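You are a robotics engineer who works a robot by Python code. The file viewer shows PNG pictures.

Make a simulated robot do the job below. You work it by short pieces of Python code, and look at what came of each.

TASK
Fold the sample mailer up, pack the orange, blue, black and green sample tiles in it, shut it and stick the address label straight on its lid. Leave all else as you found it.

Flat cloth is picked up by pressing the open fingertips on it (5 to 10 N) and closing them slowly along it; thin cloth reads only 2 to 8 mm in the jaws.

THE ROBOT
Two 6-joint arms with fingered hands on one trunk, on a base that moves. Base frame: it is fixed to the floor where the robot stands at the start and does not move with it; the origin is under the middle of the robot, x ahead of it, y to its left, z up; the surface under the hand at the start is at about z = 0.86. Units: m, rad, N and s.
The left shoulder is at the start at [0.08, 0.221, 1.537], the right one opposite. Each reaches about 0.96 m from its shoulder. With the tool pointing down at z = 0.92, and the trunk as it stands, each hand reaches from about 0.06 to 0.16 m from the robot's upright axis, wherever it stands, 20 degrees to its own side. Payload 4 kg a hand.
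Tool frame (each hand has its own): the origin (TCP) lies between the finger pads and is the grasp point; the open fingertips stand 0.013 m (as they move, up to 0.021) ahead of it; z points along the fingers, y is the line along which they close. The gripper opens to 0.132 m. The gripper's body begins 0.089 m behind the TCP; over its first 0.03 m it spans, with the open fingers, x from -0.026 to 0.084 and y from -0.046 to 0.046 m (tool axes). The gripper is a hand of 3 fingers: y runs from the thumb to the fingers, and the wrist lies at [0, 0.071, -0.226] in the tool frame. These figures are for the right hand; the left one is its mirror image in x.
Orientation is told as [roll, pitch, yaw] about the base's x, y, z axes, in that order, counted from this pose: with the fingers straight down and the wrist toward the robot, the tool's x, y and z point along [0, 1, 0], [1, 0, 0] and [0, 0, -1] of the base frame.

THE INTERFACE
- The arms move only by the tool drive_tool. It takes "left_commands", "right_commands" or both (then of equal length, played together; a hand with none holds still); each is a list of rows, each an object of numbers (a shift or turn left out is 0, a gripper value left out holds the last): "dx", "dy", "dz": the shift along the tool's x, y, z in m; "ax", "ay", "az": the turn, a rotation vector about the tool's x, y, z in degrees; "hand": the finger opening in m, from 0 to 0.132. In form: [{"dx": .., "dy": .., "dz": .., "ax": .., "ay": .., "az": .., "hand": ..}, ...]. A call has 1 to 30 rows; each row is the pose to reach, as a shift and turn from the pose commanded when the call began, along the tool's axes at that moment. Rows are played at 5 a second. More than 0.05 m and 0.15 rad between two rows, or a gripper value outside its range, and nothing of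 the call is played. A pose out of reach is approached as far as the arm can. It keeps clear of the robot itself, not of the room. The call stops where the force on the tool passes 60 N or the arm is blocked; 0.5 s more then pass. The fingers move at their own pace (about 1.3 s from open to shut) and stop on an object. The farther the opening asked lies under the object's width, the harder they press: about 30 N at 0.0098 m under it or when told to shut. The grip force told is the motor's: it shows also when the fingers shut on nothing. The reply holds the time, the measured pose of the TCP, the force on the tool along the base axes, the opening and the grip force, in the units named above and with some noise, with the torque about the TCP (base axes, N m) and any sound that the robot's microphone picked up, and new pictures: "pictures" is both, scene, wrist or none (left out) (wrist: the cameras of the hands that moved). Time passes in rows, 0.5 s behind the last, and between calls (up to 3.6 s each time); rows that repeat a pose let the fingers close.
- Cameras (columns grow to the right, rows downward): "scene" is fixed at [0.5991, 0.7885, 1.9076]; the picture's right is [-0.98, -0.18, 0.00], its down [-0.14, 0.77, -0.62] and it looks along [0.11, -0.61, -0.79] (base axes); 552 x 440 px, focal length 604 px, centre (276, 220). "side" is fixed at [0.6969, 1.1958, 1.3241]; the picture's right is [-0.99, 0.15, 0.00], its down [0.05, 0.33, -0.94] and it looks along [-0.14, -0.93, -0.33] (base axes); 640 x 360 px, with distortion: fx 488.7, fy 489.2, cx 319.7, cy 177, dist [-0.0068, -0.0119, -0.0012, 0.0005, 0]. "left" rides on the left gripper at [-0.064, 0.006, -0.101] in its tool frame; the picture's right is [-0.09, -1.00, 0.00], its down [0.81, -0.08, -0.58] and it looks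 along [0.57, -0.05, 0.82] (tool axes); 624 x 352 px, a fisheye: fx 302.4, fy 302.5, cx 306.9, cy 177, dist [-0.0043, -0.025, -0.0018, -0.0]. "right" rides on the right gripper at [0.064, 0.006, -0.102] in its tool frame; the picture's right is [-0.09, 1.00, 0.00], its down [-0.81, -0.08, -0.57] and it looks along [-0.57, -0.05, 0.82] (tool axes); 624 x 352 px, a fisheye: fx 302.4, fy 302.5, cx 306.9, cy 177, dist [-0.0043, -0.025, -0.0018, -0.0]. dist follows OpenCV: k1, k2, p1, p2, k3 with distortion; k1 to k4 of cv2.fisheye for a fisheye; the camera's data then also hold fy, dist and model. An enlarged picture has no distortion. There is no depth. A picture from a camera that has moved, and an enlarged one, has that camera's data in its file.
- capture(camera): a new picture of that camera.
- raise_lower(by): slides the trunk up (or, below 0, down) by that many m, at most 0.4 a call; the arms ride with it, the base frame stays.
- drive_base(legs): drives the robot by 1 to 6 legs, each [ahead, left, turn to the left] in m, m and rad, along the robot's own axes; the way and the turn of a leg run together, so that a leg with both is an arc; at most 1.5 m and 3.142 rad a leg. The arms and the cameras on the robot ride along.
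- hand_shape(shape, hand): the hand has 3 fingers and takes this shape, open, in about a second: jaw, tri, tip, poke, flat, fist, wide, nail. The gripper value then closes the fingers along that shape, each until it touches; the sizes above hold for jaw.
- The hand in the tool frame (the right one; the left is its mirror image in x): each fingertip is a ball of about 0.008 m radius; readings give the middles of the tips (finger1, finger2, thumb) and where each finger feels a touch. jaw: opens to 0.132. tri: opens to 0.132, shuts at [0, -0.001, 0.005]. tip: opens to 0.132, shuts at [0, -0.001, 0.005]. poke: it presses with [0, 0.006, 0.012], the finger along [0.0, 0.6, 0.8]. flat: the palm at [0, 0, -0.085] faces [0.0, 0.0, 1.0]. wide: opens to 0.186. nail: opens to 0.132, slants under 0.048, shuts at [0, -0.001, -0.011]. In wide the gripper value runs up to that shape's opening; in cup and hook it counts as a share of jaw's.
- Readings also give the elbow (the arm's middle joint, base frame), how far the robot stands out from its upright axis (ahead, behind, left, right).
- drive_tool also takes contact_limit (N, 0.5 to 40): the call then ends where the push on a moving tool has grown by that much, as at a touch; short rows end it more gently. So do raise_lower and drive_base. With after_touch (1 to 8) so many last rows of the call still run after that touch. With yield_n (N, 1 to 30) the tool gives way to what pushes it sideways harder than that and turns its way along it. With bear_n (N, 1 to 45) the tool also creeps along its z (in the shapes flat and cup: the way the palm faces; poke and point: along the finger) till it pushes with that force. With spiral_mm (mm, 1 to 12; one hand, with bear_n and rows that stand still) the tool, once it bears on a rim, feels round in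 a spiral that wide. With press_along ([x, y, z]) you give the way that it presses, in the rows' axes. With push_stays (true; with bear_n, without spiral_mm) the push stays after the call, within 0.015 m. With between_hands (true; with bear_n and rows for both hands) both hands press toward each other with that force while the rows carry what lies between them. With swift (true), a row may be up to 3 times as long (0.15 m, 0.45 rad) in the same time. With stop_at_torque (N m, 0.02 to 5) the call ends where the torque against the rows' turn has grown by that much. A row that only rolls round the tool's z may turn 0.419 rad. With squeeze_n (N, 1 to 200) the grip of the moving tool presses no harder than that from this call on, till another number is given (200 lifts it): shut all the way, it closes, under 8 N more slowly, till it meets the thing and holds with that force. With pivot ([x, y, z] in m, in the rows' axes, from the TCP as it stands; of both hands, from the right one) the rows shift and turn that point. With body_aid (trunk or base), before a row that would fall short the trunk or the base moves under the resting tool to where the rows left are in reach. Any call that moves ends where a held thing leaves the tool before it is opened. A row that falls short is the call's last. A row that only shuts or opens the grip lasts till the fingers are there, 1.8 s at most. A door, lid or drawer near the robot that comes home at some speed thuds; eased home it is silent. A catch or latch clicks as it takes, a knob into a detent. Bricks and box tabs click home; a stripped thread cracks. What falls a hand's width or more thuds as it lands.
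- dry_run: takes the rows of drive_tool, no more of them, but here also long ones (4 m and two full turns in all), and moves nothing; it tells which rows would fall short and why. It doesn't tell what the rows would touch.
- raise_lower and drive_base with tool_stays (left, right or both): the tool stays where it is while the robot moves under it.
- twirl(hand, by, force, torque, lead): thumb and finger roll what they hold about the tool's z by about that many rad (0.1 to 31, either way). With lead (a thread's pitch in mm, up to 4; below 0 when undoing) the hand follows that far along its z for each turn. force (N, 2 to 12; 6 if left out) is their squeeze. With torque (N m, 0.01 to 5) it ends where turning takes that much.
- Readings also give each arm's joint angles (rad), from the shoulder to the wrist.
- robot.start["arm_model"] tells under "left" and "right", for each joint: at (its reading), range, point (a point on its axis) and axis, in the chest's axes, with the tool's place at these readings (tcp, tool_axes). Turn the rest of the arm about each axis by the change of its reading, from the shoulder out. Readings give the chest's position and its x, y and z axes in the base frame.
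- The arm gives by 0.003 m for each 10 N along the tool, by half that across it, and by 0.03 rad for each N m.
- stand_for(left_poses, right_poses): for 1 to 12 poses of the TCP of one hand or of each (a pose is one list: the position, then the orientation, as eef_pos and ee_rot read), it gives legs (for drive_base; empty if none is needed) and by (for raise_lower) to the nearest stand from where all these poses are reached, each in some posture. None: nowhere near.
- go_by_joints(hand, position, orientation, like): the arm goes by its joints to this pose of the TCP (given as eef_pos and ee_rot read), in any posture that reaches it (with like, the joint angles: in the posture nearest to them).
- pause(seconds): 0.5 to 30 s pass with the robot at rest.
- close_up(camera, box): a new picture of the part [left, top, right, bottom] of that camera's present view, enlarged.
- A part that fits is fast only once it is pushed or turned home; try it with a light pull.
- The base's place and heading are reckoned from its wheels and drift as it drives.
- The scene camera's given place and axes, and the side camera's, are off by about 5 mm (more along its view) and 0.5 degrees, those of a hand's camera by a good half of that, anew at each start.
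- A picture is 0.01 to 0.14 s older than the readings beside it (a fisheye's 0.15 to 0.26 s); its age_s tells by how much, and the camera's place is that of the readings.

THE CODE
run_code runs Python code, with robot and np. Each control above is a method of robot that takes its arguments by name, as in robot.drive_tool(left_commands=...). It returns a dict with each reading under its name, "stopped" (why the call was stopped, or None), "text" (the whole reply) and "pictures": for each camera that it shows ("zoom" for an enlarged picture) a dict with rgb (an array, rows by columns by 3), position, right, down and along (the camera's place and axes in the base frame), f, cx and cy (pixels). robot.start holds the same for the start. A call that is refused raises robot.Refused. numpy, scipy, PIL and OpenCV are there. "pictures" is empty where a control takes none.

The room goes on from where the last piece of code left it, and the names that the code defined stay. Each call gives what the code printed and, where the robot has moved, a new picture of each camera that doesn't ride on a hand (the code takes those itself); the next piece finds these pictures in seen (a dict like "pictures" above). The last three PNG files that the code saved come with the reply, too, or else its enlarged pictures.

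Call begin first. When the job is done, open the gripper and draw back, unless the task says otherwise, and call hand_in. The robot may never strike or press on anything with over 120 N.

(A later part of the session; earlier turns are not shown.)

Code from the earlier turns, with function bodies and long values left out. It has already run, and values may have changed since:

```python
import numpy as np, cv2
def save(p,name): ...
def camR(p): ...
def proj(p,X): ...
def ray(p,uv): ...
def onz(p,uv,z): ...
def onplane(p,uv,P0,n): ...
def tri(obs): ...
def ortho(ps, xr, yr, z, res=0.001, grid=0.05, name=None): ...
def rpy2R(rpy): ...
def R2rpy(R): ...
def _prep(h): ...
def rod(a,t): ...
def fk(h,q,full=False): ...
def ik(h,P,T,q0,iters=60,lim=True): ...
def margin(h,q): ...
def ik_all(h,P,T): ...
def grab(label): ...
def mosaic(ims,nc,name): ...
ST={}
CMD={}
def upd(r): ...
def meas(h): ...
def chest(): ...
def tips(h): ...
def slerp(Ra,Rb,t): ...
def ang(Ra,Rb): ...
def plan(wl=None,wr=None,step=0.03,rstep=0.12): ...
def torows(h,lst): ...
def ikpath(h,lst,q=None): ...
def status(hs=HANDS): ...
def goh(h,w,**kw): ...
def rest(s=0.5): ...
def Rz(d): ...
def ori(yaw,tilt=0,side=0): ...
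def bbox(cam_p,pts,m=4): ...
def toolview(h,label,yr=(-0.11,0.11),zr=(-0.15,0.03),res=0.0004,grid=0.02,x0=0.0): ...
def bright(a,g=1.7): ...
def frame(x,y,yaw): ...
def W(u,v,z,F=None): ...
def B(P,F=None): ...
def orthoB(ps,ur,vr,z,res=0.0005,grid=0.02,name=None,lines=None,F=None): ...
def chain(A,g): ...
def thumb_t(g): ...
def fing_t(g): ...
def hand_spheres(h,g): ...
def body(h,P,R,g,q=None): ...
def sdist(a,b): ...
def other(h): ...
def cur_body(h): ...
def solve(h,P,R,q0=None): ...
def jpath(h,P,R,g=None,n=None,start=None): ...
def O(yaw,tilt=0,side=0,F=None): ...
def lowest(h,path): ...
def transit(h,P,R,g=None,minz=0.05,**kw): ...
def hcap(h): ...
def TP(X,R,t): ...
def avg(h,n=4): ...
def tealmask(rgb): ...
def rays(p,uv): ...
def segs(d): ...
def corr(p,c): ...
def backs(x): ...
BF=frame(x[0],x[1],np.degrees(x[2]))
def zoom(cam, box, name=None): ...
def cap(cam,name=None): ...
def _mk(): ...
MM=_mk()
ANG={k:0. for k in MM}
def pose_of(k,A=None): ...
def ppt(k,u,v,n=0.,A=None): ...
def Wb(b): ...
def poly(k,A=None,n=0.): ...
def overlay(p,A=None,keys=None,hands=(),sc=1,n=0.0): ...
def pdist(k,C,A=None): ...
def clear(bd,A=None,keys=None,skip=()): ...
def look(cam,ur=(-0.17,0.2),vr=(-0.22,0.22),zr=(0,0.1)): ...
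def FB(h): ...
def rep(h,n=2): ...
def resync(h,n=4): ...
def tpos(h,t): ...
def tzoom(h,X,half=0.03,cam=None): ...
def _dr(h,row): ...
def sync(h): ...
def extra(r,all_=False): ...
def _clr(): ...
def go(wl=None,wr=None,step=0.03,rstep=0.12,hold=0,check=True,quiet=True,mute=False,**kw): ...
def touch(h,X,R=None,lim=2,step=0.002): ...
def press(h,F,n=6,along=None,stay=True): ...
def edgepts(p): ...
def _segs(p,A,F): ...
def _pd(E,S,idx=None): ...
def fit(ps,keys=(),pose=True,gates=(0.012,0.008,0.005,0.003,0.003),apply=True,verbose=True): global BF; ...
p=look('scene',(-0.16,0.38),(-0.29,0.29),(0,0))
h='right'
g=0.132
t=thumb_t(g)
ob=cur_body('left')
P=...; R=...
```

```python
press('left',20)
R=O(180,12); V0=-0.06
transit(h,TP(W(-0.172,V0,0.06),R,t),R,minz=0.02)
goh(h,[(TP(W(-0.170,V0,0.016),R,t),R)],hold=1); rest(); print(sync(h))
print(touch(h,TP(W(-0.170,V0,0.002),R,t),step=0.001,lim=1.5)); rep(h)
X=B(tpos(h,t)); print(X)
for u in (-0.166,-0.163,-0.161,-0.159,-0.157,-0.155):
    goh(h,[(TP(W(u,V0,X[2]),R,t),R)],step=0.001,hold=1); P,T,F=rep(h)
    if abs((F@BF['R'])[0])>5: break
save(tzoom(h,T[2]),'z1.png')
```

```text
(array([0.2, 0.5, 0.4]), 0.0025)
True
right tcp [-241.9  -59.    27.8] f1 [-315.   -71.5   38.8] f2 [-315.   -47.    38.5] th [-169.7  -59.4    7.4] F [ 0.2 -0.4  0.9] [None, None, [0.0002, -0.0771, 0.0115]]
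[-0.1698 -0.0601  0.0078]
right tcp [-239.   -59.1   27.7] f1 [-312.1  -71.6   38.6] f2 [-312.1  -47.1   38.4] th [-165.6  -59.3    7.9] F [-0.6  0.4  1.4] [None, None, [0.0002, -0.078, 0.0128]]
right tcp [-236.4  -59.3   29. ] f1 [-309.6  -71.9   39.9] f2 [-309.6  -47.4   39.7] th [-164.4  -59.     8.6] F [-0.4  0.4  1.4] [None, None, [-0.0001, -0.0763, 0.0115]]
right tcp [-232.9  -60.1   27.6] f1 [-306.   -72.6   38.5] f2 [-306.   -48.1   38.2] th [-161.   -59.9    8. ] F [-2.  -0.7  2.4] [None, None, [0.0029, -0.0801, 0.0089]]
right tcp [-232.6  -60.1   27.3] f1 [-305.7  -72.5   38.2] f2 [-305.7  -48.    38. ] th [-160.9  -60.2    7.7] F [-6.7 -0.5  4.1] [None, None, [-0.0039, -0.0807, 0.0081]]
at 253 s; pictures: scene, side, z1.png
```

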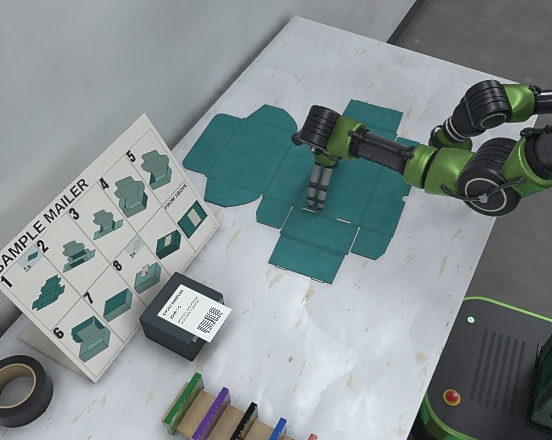

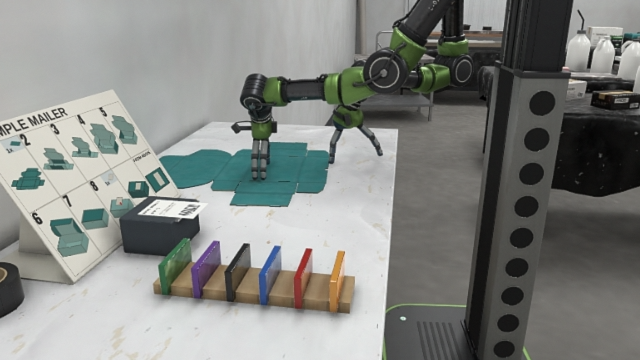

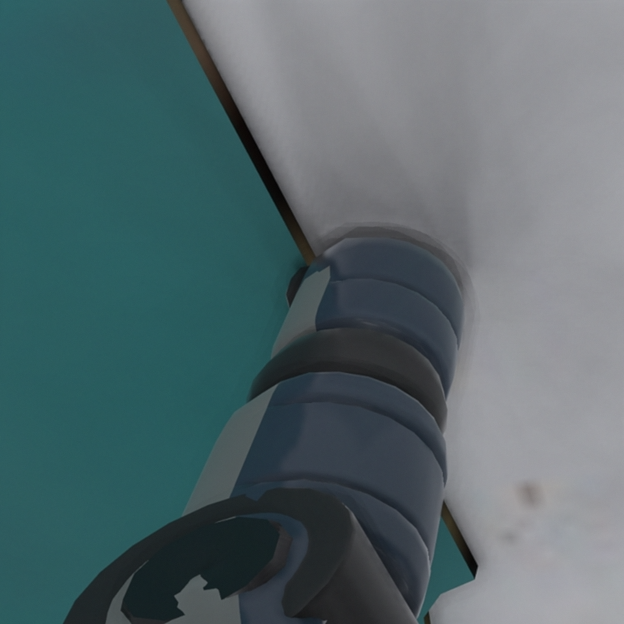

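```python
X0=B(tpos(h,t)); print(X0); ims=[]
def arcp(th,rad=0.077,dr=0): a=np.radians(th); return X0+np.array([0.077-(rad-dr)*np.cos(a),0,(rad-dr)*np.sin(a)])
for th in (2,4,7,11):
    goh(h,[(TP(Wb(arcp(th)),R,t),R)],step=0.001,hold=1); P,T,F=rep(h); ims.append(tzoom(h,T[2])['rgb'])
mosaic(ims,2,'z1.png')
```

```text
[-0.159  -0.06    0.0078]
right tcp [-233.1  -60.8   29.7] f1 [-306.1  -73.5   41.4] f2 [-306.2  -49.    41.2] th [-159.6  -61.3    9.2] F [-5.6 -0.4 -0.4] [None, None, [-0.0049, -0.0843, 0.0071]]
right tcp [-232.1  -61.    31.6] f1 [-305.1  -73.5   43.5] f2 [-305.1  -49.    43.2] th [-159.9  -61.7   11. ] F [-3.8 -1.  -0.7] [None, None, [-0.0047, -0.0835, 0.0066]]
right tcp [-233.1  -60.7   35. ] f1 [-306.1  -73.3   46.7] f2 [-306.2  -48.8   46.4] th [-159.8  -60.8   14.2] F [-3.3 -0.2 -1.1] [None, None, [-0.0031, -0.085, 0.0103]]
right tcp [-229.3  -60.1   41.7] f1 [-302.4  -72.6   52.9] f2 [-302.4  -48.1   52.6] th [-156.2  -60.3   22.6] F [ 0.1 -0.1  0. ]
at 262 s; pictures: scene, side, z1.png
```

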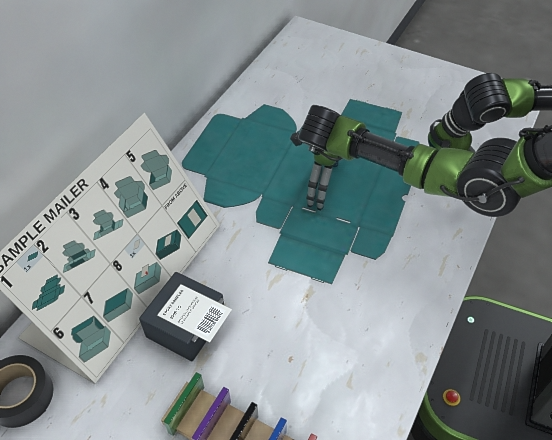

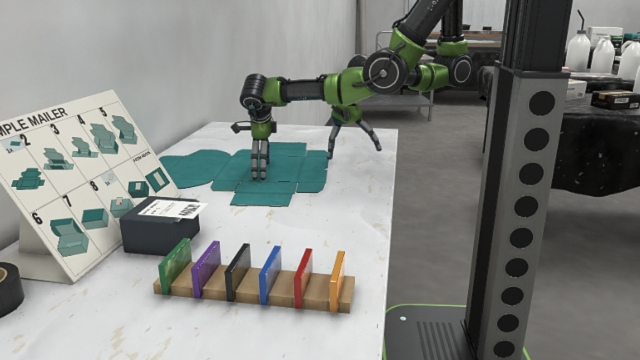

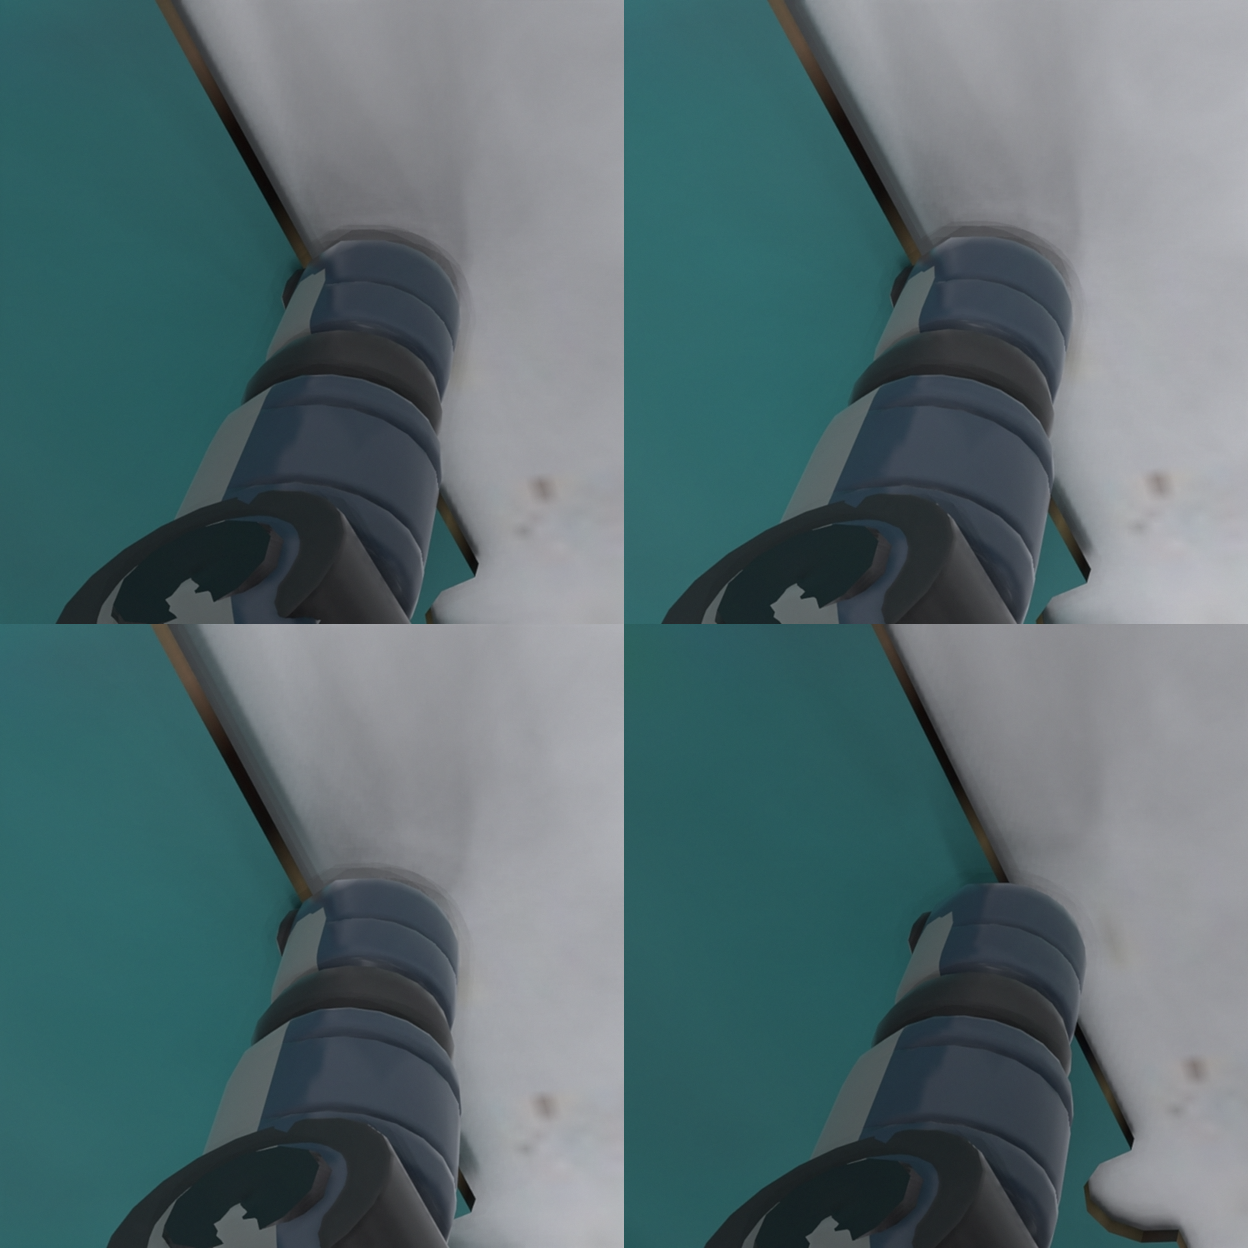

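```python
press('left',28); rep('left')
R=O(180,7)
goh(h,[(TP(W(-0.168,V0,0.022),R,t),R),(TP(W(-0.166,V0,0.012),R,t),R)],hold=1); rest(); print(sync(h))
print(touch(h,TP(W(-0.166,V0,0.002),R,t),step=0.001,lim=1.5)); rep(h)
X=B(tpos(h,t)); X[2]-=0.001
goh(h,[(TP(W(-0.161,V0,X[2]),R,t),R)],step=0.001,hold=1); rep(h)
U=BF['R'][:,0]
press(h,11,along=U,stay=False,n=5); P,T,F=rep(h)
X0=B(tpos(h,t)); print(X0)
def tau(th): return np.interp(th,[0,4,12,25,45],[7,5,-1,-7,-15])
ims=[]
def stage(ths,F=None):
    global X0
    w=[(TP(Wb(arcp(th)),O(180,tau(th)),t),O(180,tau(th))) for th in ths]
    kw={} if F is None else dict(bear_n=F,press_along=[float(v) for v in CMD[h][1].T@U])
    goh(h,w,step=0.01,hold=1,**kw); X0=X0+B(tpos(h,t))-arcp(ths[-1])
    P,T,F_=rep(h,1); ims.append(tzoom(h,T[2])['rgb']); return F_@BF['R']
f=stage(np.arange(0.75,9.1,0.75),11)
if f[0]<-5: f=stage(np.arange(10,20.1,1),10)
mosaic(ims,2,'z1.png'); rep('left'); print(X0)
```

```text
left tcp [33.4 33.  14.3] f1 [ 45.1 101.6   9.6] f2 [ 21.2 102.    9.4] th [ 34.2 -34.6  10. ] F [-2.   2.2 27.6] [[-0.009, 0.0736, 0.0127], [0.0139, 0.0742, 0.0121], [0.0019, -0.0746, 0.011]]
(array([0.3, 0.2, 0.1]), 0.0004)
True
right tcp [-239.7  -59.2   20. ] f1 [-313.6  -71.7   24.4] f2 [-313.5  -47.2   24.1] th [-165.1  -59.4    7.8] F [ 0.3 -0.3  1. ] [None, None, [-0.0003, -0.0762, 0.0127]]
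right tcp [-235.4  -59.5   20.7] f1 [-309.3  -71.9   24.9] f2 [-309.2  -47.4   24.6] th [-160.8  -59.9    8.6] F [-0.5 -0.5  1.6] [None, None, [0.0003, -0.0763, 0.0117]]
right tcp [-231.1  -59.1   20.4] f1 [-305.   -71.6   24.7] f2 [-304.9  -47.1   24.4] th [-158.7  -59.1    6.9] F [-11.3  -0.5   4.9] [None, None, [-0.0023, -0.0797, 0.0087]]
[-0.1533 -0.0596  0.0069]
right tcp [-230.6  -61.1   22.7] f1 [-304.6  -73.2   20.9] f2 [-304.4  -48.7   20.5] th [-155.6  -61.9   15.7] F [-11.4  -1.5  -1.2] [None, None, [-0.0048, -0.0838, 0.0105]]
right tcp [-230.7  -62.    30.9] f1 [-304.1  -74.4   20.9] f2 [-303.9  -49.9   20.6] th [-155.5  -62.7   32.7] F [-9.5 -2.6 -0.8] [None, None, [-0.0045, -0.0851, 0.0092]]
left tcp [33.8 32.1 14.9] f1 [ 44.3 101.6  10.6] f2 [ 21.  100.9   9.9] th [ 35.4 -36.8   9.8] F [ 2.9  1.3 27.1] [[-0.0084, 0.0744, 0.0121], [0.0156, 0.074, 0.0114], [0.0029, -0.0745, 0.0116]]
[-0.1565 -0.0596  0.0068]
at 282 s; pictures: scene, side, z1.png
```

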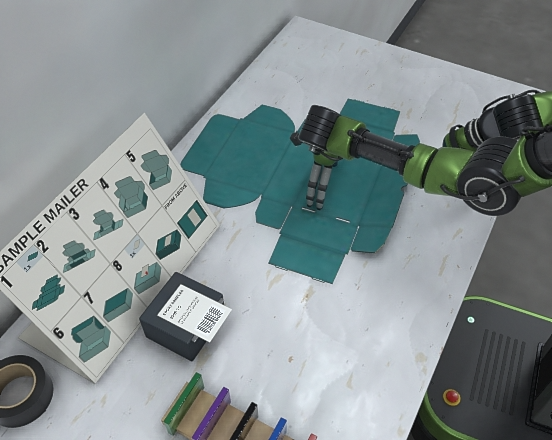

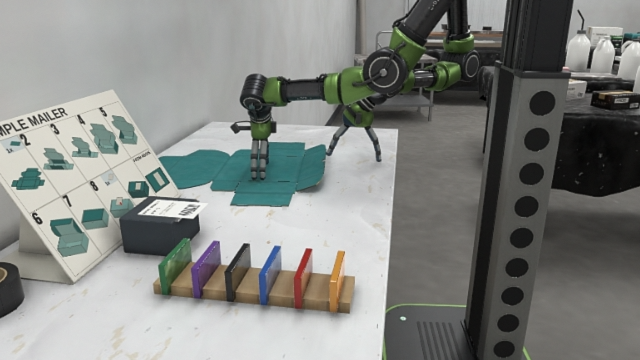

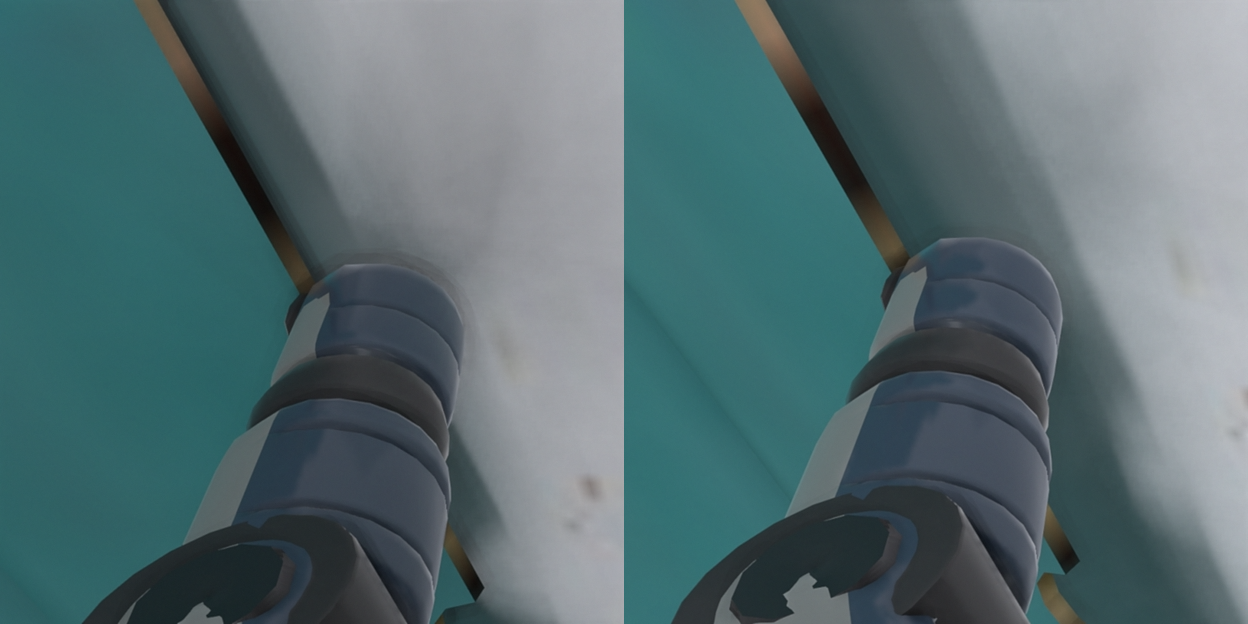

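```python
def lookall(): return look('scene',(-0.16,0.38),(-0.29,0.29),(0,0.05))
ANG['front']=19
Xw=tpos(h,t)
p=lookall(); q=look('side'); fit([p,q],['front','feL','feR'])
X0=X0+B(Xw)-arcp(20); U=BF['R'][:,0]
mosaic([overlay(p),overlay(q)],2,'z2.png')
ims=[]
for ths in ([22,24,26],[28,30,32],[34,36,38]):
    f=stage(ths)
mosaic(ims,3,'z1.png')
```

```text
fit: shift [ 3.9 -0.1] dyaw 1.03 {'front': 19.9, 'feL': 1.5, 'feR': 0.3} n [(537, 617), (570, 585)] rms 0.71
right tcp [-230.2  -58.4   35.3] f1 [-303.   -70.7   21.7] f2 [-302.8  -46.2   21.5] th [-155.7  -59.    40.3] F [-7.6 -1.5 -0.3] [None, None, [-0.0054, -0.0837, 0.0105]]
right tcp [-226.2  -58.    40. ] f1 [-298.2  -70.2   22.9] f2 [-298.   -45.7   22.7] th [-150.8  -58.7   49. ] F [-7.3 -1.3 -0.1] [None, None, [-0.0055, -0.0853, 0.0091]]
right tcp [-220.8  -56.8   41.3] f1 [-291.9  -69.3   21.1] f2 [-291.8  -44.8   20.8] th [-145.8  -57.1   53.7] F [-3.7  0.1 -0.7] [None, None, [-0.0046, -0.0853, 0.0093]]
at 288 s; pictures: scene, side, z2.png, z1.png
```

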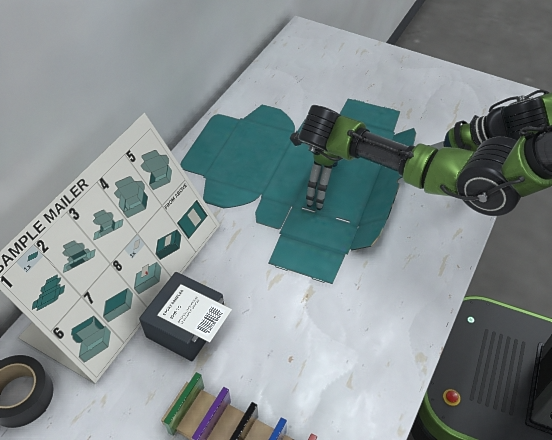

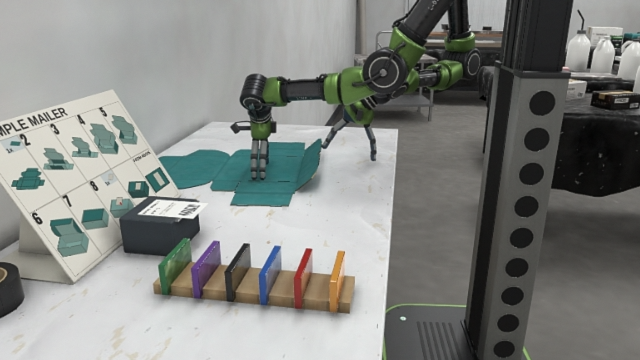

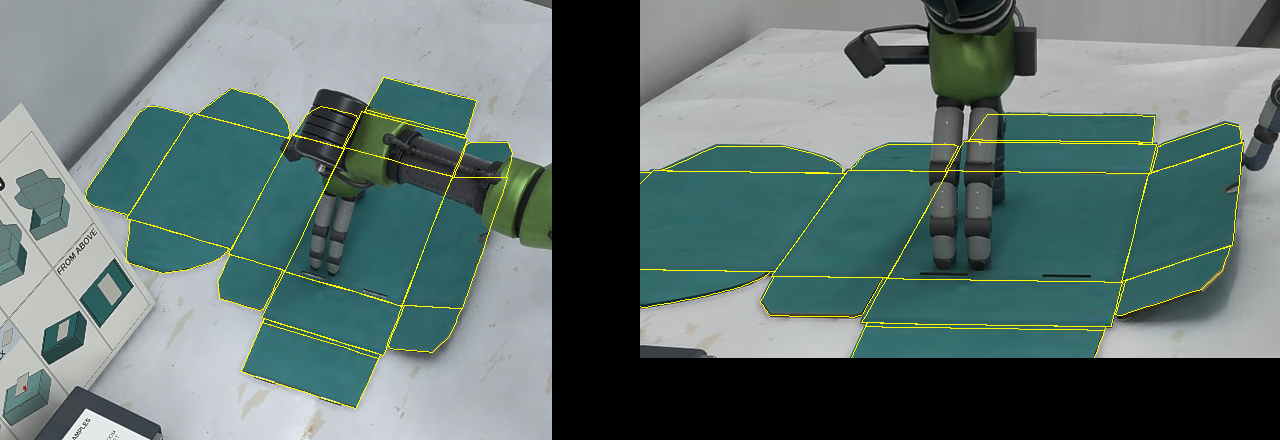

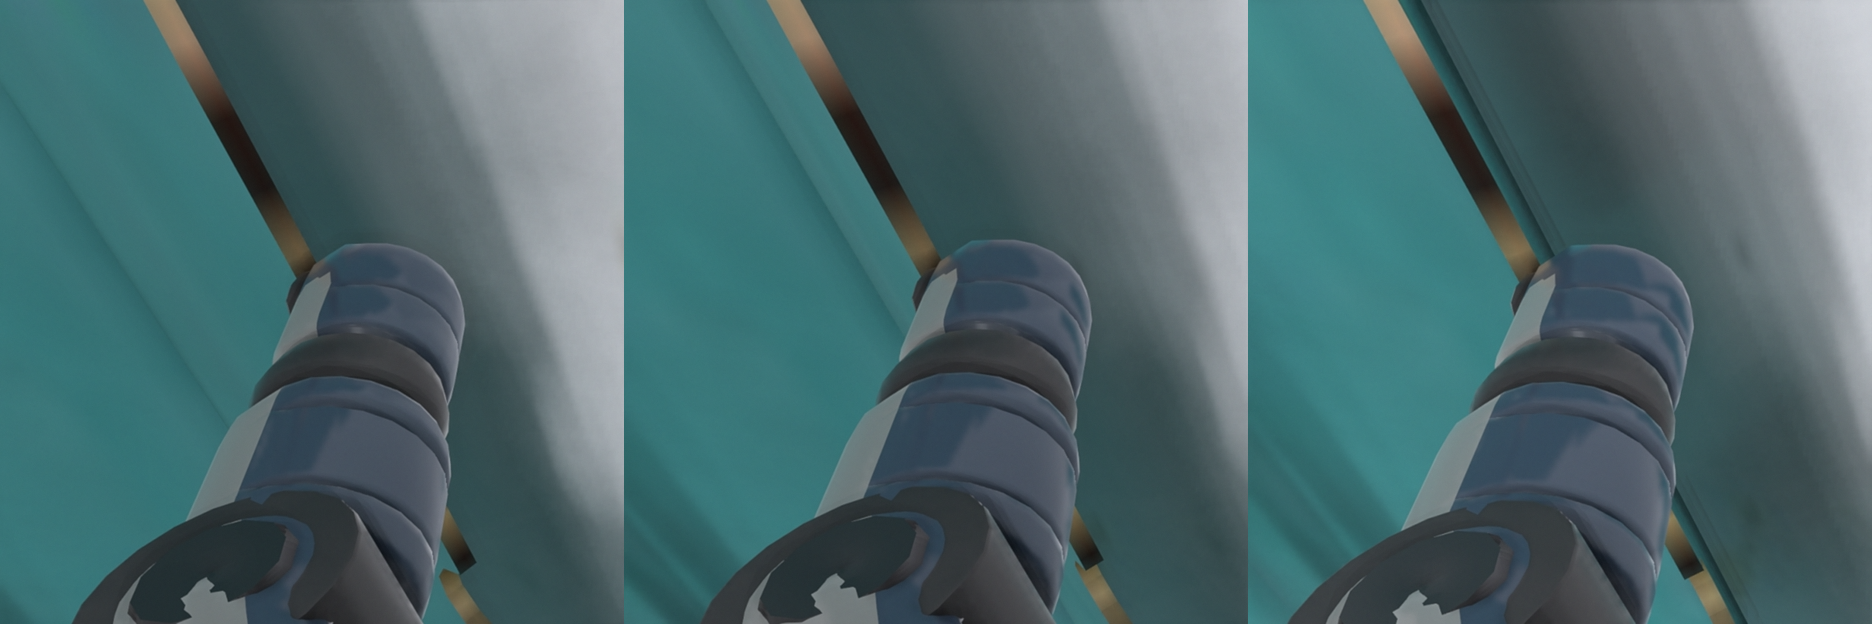

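```python
R=O(180,-14)
for u,z in ((-0.136,0.056),(-0.126,0.057),(-0.115,0.058),(-0.100,0.06),(-0.088,0.06)):
    goh(h,[(TP(W(u,V0,z),R,t),R)],step=0.004,hold=1); rep(h,1)
ANG['front']=88
def both(keys,pose=True,name='z1.png',**kw):
    p=look('scene',**kw); q=look('side',**kw); fit([p,q],keys,pose); mosaic([overlay(p),overlay(q),p['rgb'],q['rgb']],2,name); return p,q
both(['front','feL','feR'],name='z2.png')
for u in (-0.095,-0.102,-0.11,-0.12,-0.135):
    goh(h,[(TP(W(u,V0,0.06),R,t),R)],step=0.004,hold=1); rep(h,1)
ANG['front']=70
both(['front','feL','feR']);
```

```text
right tcp [-211.7  -61.8   42.6] f1 [-281.9  -74.9   19.9] f2 [-282.   -50.4   19.5] th [-137.2  -61.4   57.7] F [-6.1  0.9  1.4] [None, None, [-0.0004, -0.085, 0.0046]]
right tcp [-200.3  -60.1   42.1] f1 [-270.8  -72.8   19.8] f2 [-270.7  -48.3   19.5] th [-126.5  -60.    56.7] F [-3.6 -1.2 -1.3] [None, None, [0.0004, -0.0829, -0.0023]]
right tcp [-189.4  -61.2   43.1] f1 [-259.9  -73.9   20.8] f2 [-259.9  -49.4   20.5] th [-115.1  -61.1   57.9] F [-4.3 -0.3 -0.4] [None, None, [0.0, -0.0825, 0.002]]
right tcp [-175.4  -59.9   44.9] f1 [-245.8  -72.5   22.6] f2 [-245.8  -48.    22.3] th [-101.7  -60.3   60.2] F [-3.7 -0.3 -0.1] [None, None, [0.0013, -0.0838, 0.0079]]
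right tcp [-162.3  -61.    47. ] f1 [-232.8  -73.6   24.5] f2 [-232.6  -49.1   24.2] th [-88.  -61.6  61.6] F [-4.  -1.   0.6] [None, None, [0.0005, -0.0836, 0.0103]]
fit: shift [ 0.  -0.1] dyaw -0.00 {'front': 90.5, 'feL': 2.5, 'feR': 0.2} n [(443, 515), (618, 648)] rms 0.80
right tcp [-169.   -60.1   45.2] f1 [-239.5  -72.9   22.9] f2 [-239.4  -48.4   22.6] th [-96.4 -59.8  58.8] F [-1.9 -0.   0.2] [None, None, [0.0008, -0.0828, 0.0096]]
right tcp [-176.1  -59.6   45.6] f1 [-246.6  -72.5   23.3] f2 [-246.5  -48.    23. ] th [-100.7  -59.7   59.1] F [-1.8  0.1 -0.5] [None, None, [0.001, -0.0851, 0.0095]]
right tcp [-183.1  -60.7   45.3] f1 [-253.6  -73.4   23. ] f2 [-253.6  -48.9   22.7] th [-109.3  -60.6   58.9] F [-0.7  0.  -1. ] [None, None, [0.0005, -0.0838, 0.0023]]
right tcp [-194.3  -59.2   44.6] f1 [-264.8  -72.    22.3] f2 [-264.8  -47.5   22. ] th [-121.5  -60.1   58.5] F [-0.5 -0.2 -0.2] 
right tcp [-207.4  -60.6   46.2] f1 [-277.9  -73.4   23.9] f2 [-277.8  -48.9   23.6] th [-134.6  -61.5   60.1] F [ 0.4 -0.   0.2] 
fit: shift [ 0.1 -0.2] dyaw 0.00 {'front': 63.3, 'feL': 2.5, 'feR': -2.0} n [(480, 614), (495, 574)] rms 0.75
at 304 s; pictures: scene, side, z2.png, z1.png
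```

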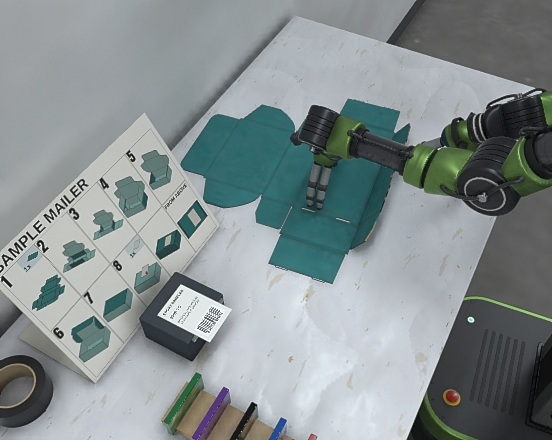

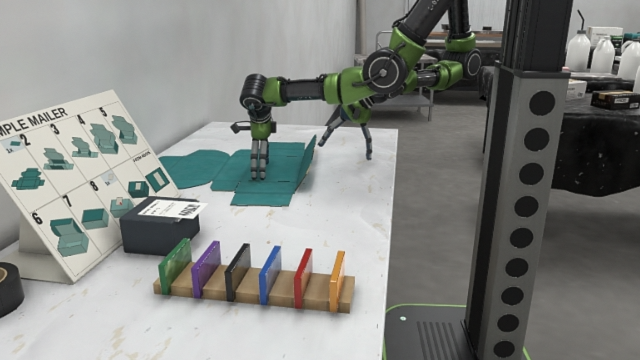

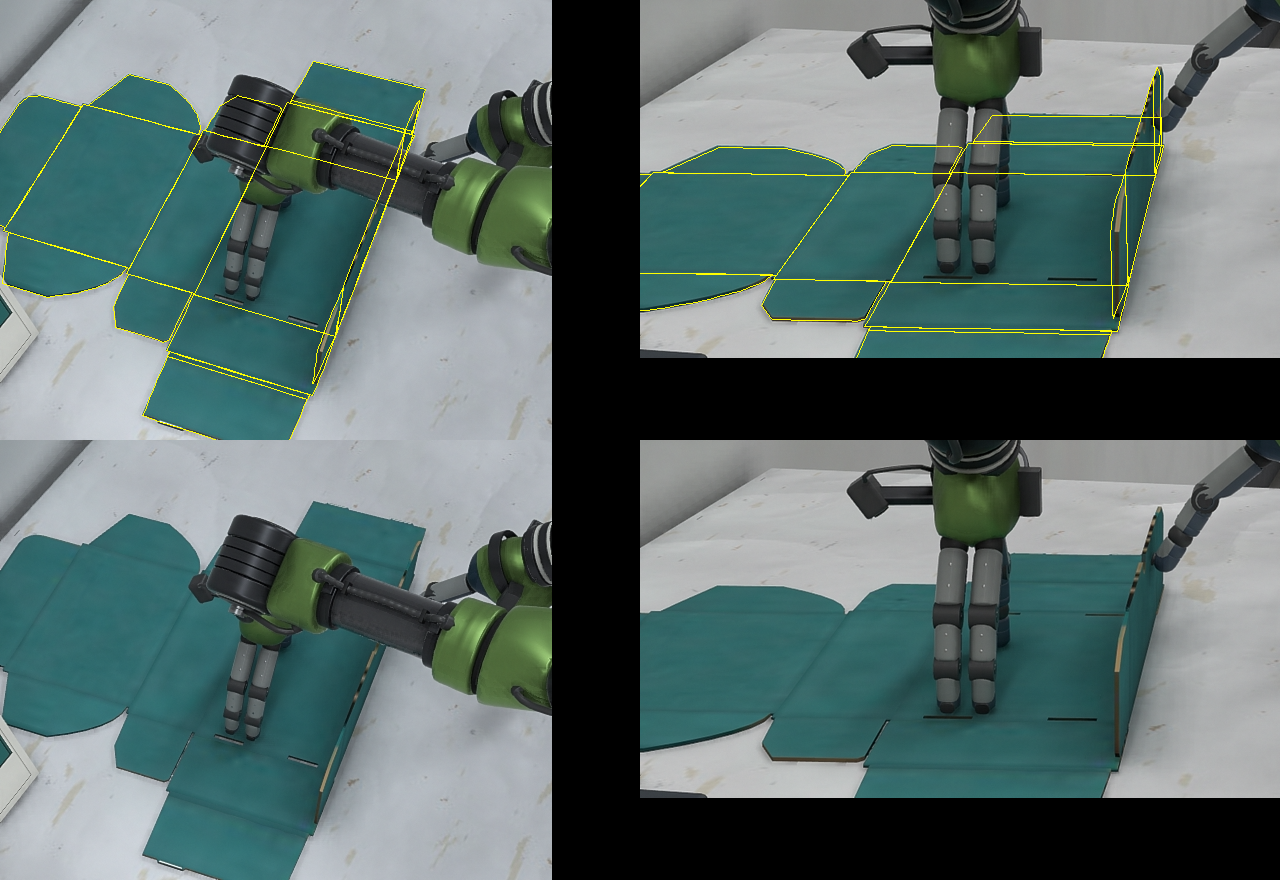

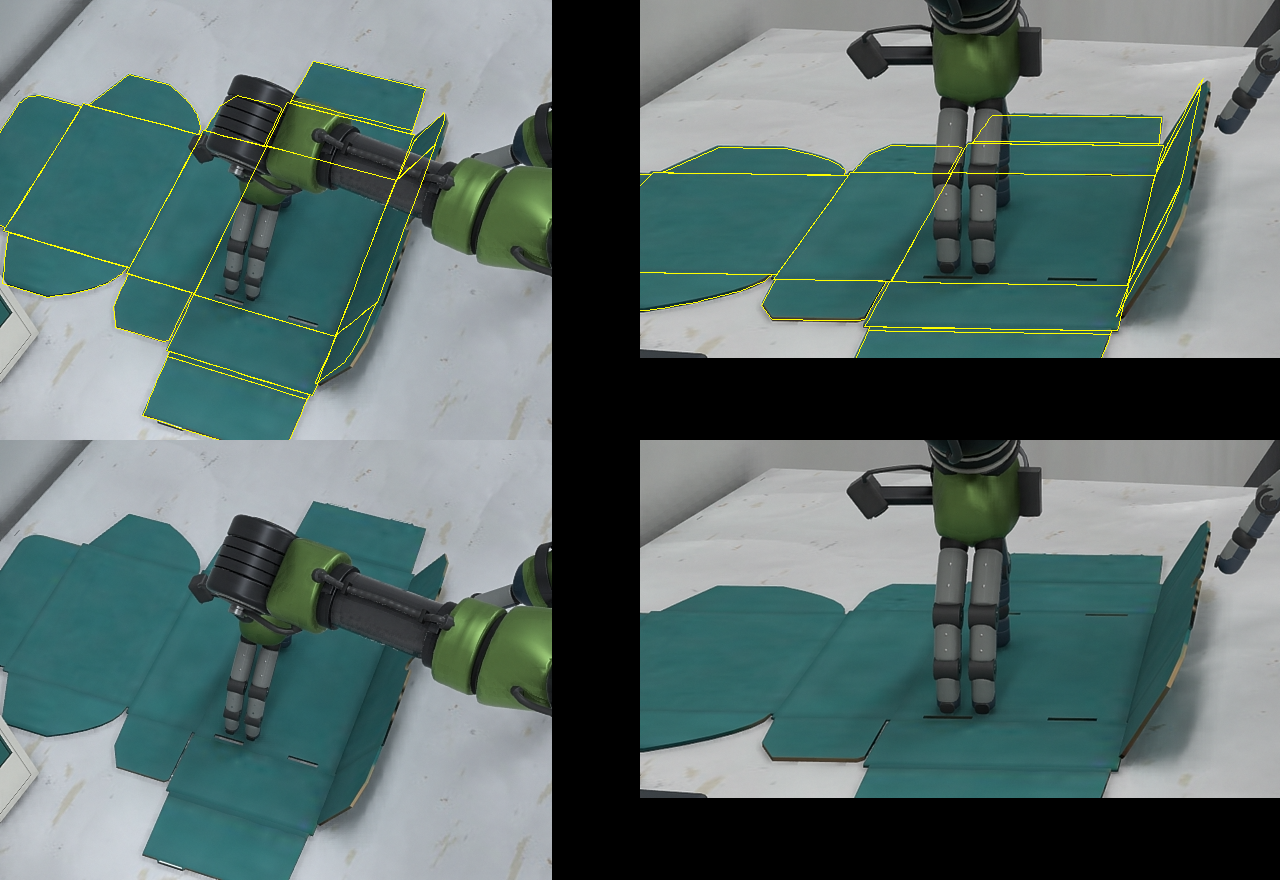

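```python
def wallpt(k,th,r,s,off=0.0105):
    """ball centre that pushes panel k's outer face at fold angle th; r from the crease, s along it (flat u or v)"""
    A=dict(ANG); A[k]=th; par,hp,hd,_=MM[k]
    uv=np.array(hp)/1000+np.array(hd)*r+np.abs(np.array(hd)[::-1])*s
    return ppt(k,uv[0],uv[1],-off,A)
print(wallpt('front',90.5,0.06,V0))
w=[(TP(Wb(wallpt('front',th,0.062,V0)),R,t),R) for th in (60,70,80,90,100,110,118)]
print(sdist(body(h,*w[-1],g),cur_body('left')))
goh(h,w,step=0.006,hold=2); rep(h,1); ANG['front']=118
both(['front'],name='z2.png')
goh(h,[(TP(Wb(wallpt('front',th,0.062,V0)),R,t),R) for th in (110,100,90,80,70)],step=0.006); ANG['front']=89
both(['front','feL','feR'])
rest(30); both(['front','feL','feR']);
```

```text
[-0.087  -0.06    0.0616]
(0.07164342075021944, np.str_('ttip'), np.str_('t1'))
right tcp [-131.4  -61.5   47.7] f1 [-201.8  -74.3   25.2] f2 [-201.8  -49.8   24.9] th [-56.8 -61.8  62.5] F [-3.4  0.5  0.7] [None, None, [0.001, -0.0849, 0.0083]]
fit: shift [-0.1  0.2] dyaw -0.02 {'front': 119.3} n [(564, 614), (585, 611)] rms 0.67
fit: shift [ 0.1 -0. ] dyaw -0.00 {'front': 84.2, 'feL': 7.1, 'feR': -0.7} n [(504, 554), (547, 566)] rms 0.78
fit: shift [-0.  -0.1] dyaw -0.01 {'front': 83.2, 'feL': 7.5, 'feR': -0.6} n [(512, 576), (545, 566)] rms 0.72
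at 341 s; pictures: scene, side, z2.png, z1.png
```

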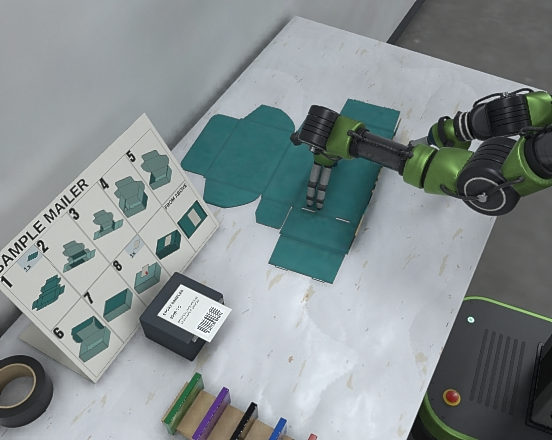

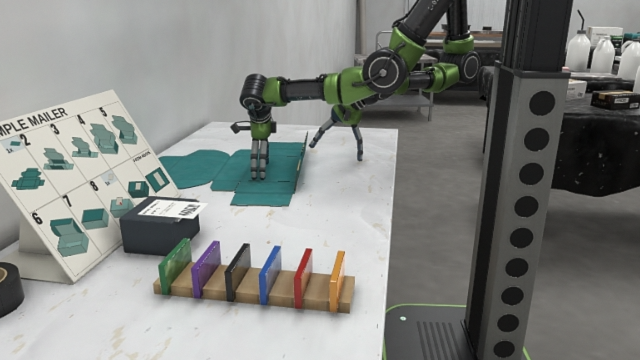

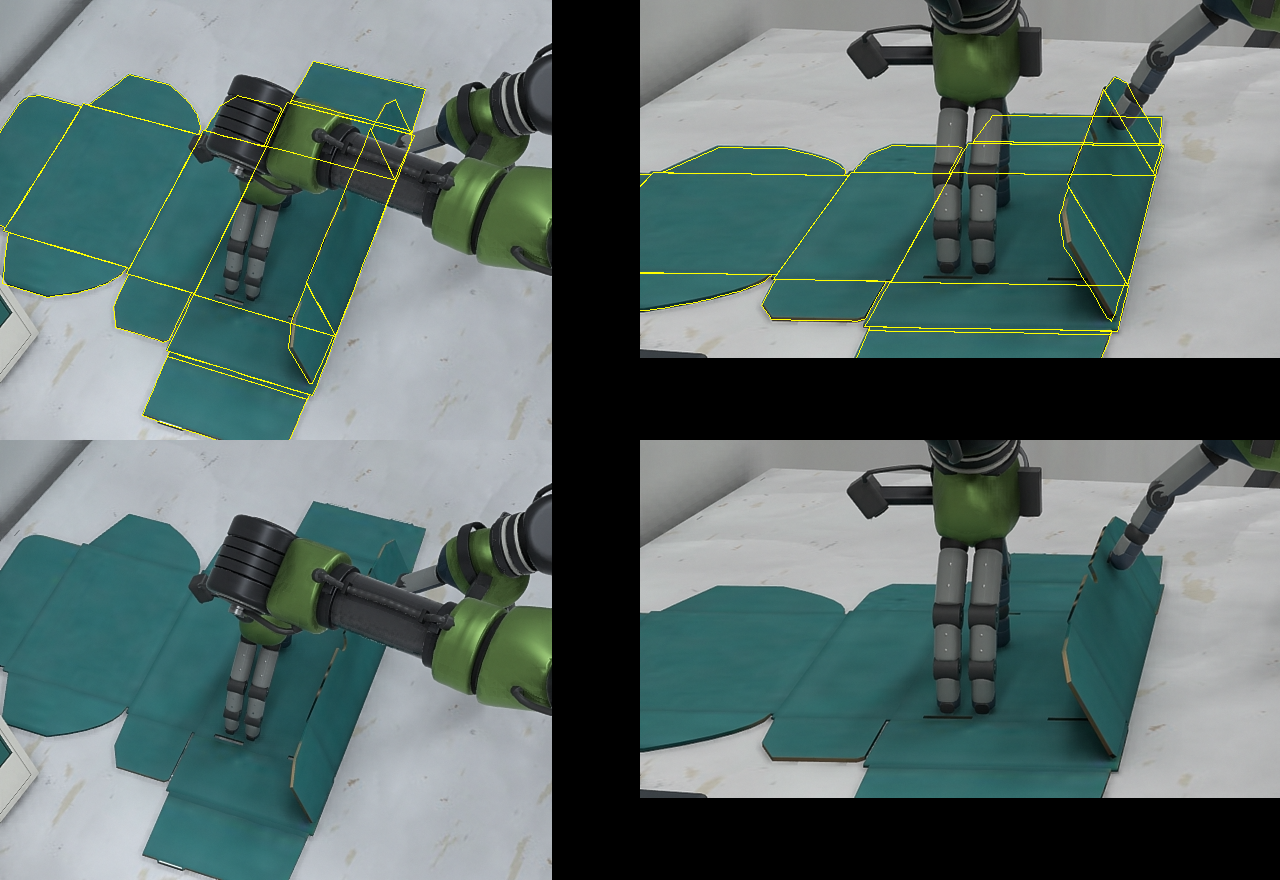

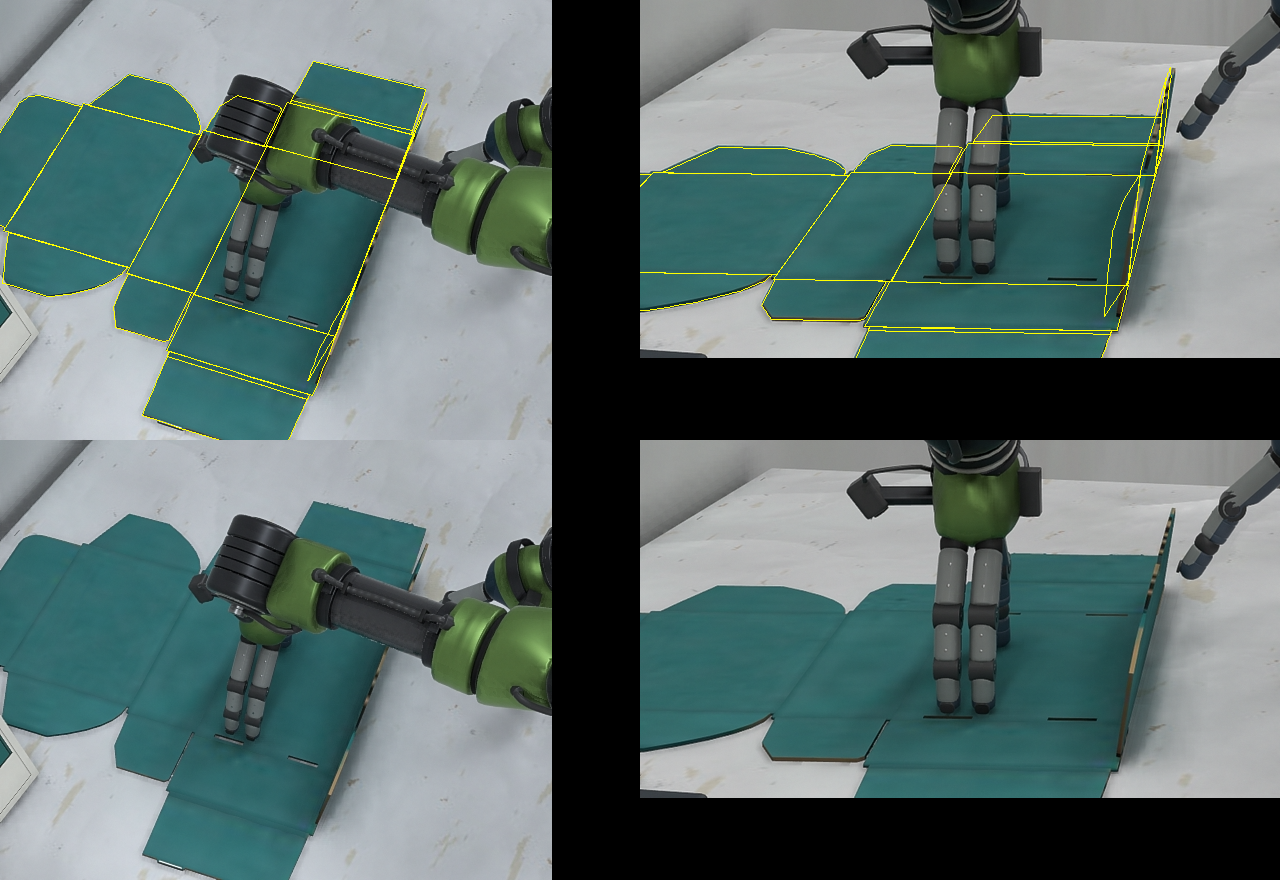

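```python
ANG['feL']=0;ANG['feR']=0
w=[(TP(Wb(wallpt('front',th,0.062,V0)),R,t),R) for th in (80,90,100,110,120,129)]
goh(h,w,step=0.006,hold=4); rep(h,2); ANG['front']=130
both(['front'],name='z2.png')
goh(h,[(TP(Wb(wallpt('front',th,0.062,V0)),R,t),R) for th in (120,110,100,90,80,70)],step=0.006); ANG['front']=90
rest(5); both(['front']);
```

```text
right tcp [-120.   -60.7   44.6] f1 [-190.4  -73.5   21.9] f2 [-190.3  -49.    21.6] th [-46.9 -60.3  60.2] F [-2.9  0.2  1.1] [None, None, [0.0052, -0.0842, 0.0102]]
fit: shift [-0.1  0.1] dyaw -0.00 {'front': 128.3} n [(556, 606), (559, 585)] rms 0.66
fit: shift [ 0.  -0.1] dyaw -0.03 {'front': 93.8} n [(459, 517), (626, 640)] rms 0.90
at 353 s; pictures: scene, side, z2.png, z1.png
```

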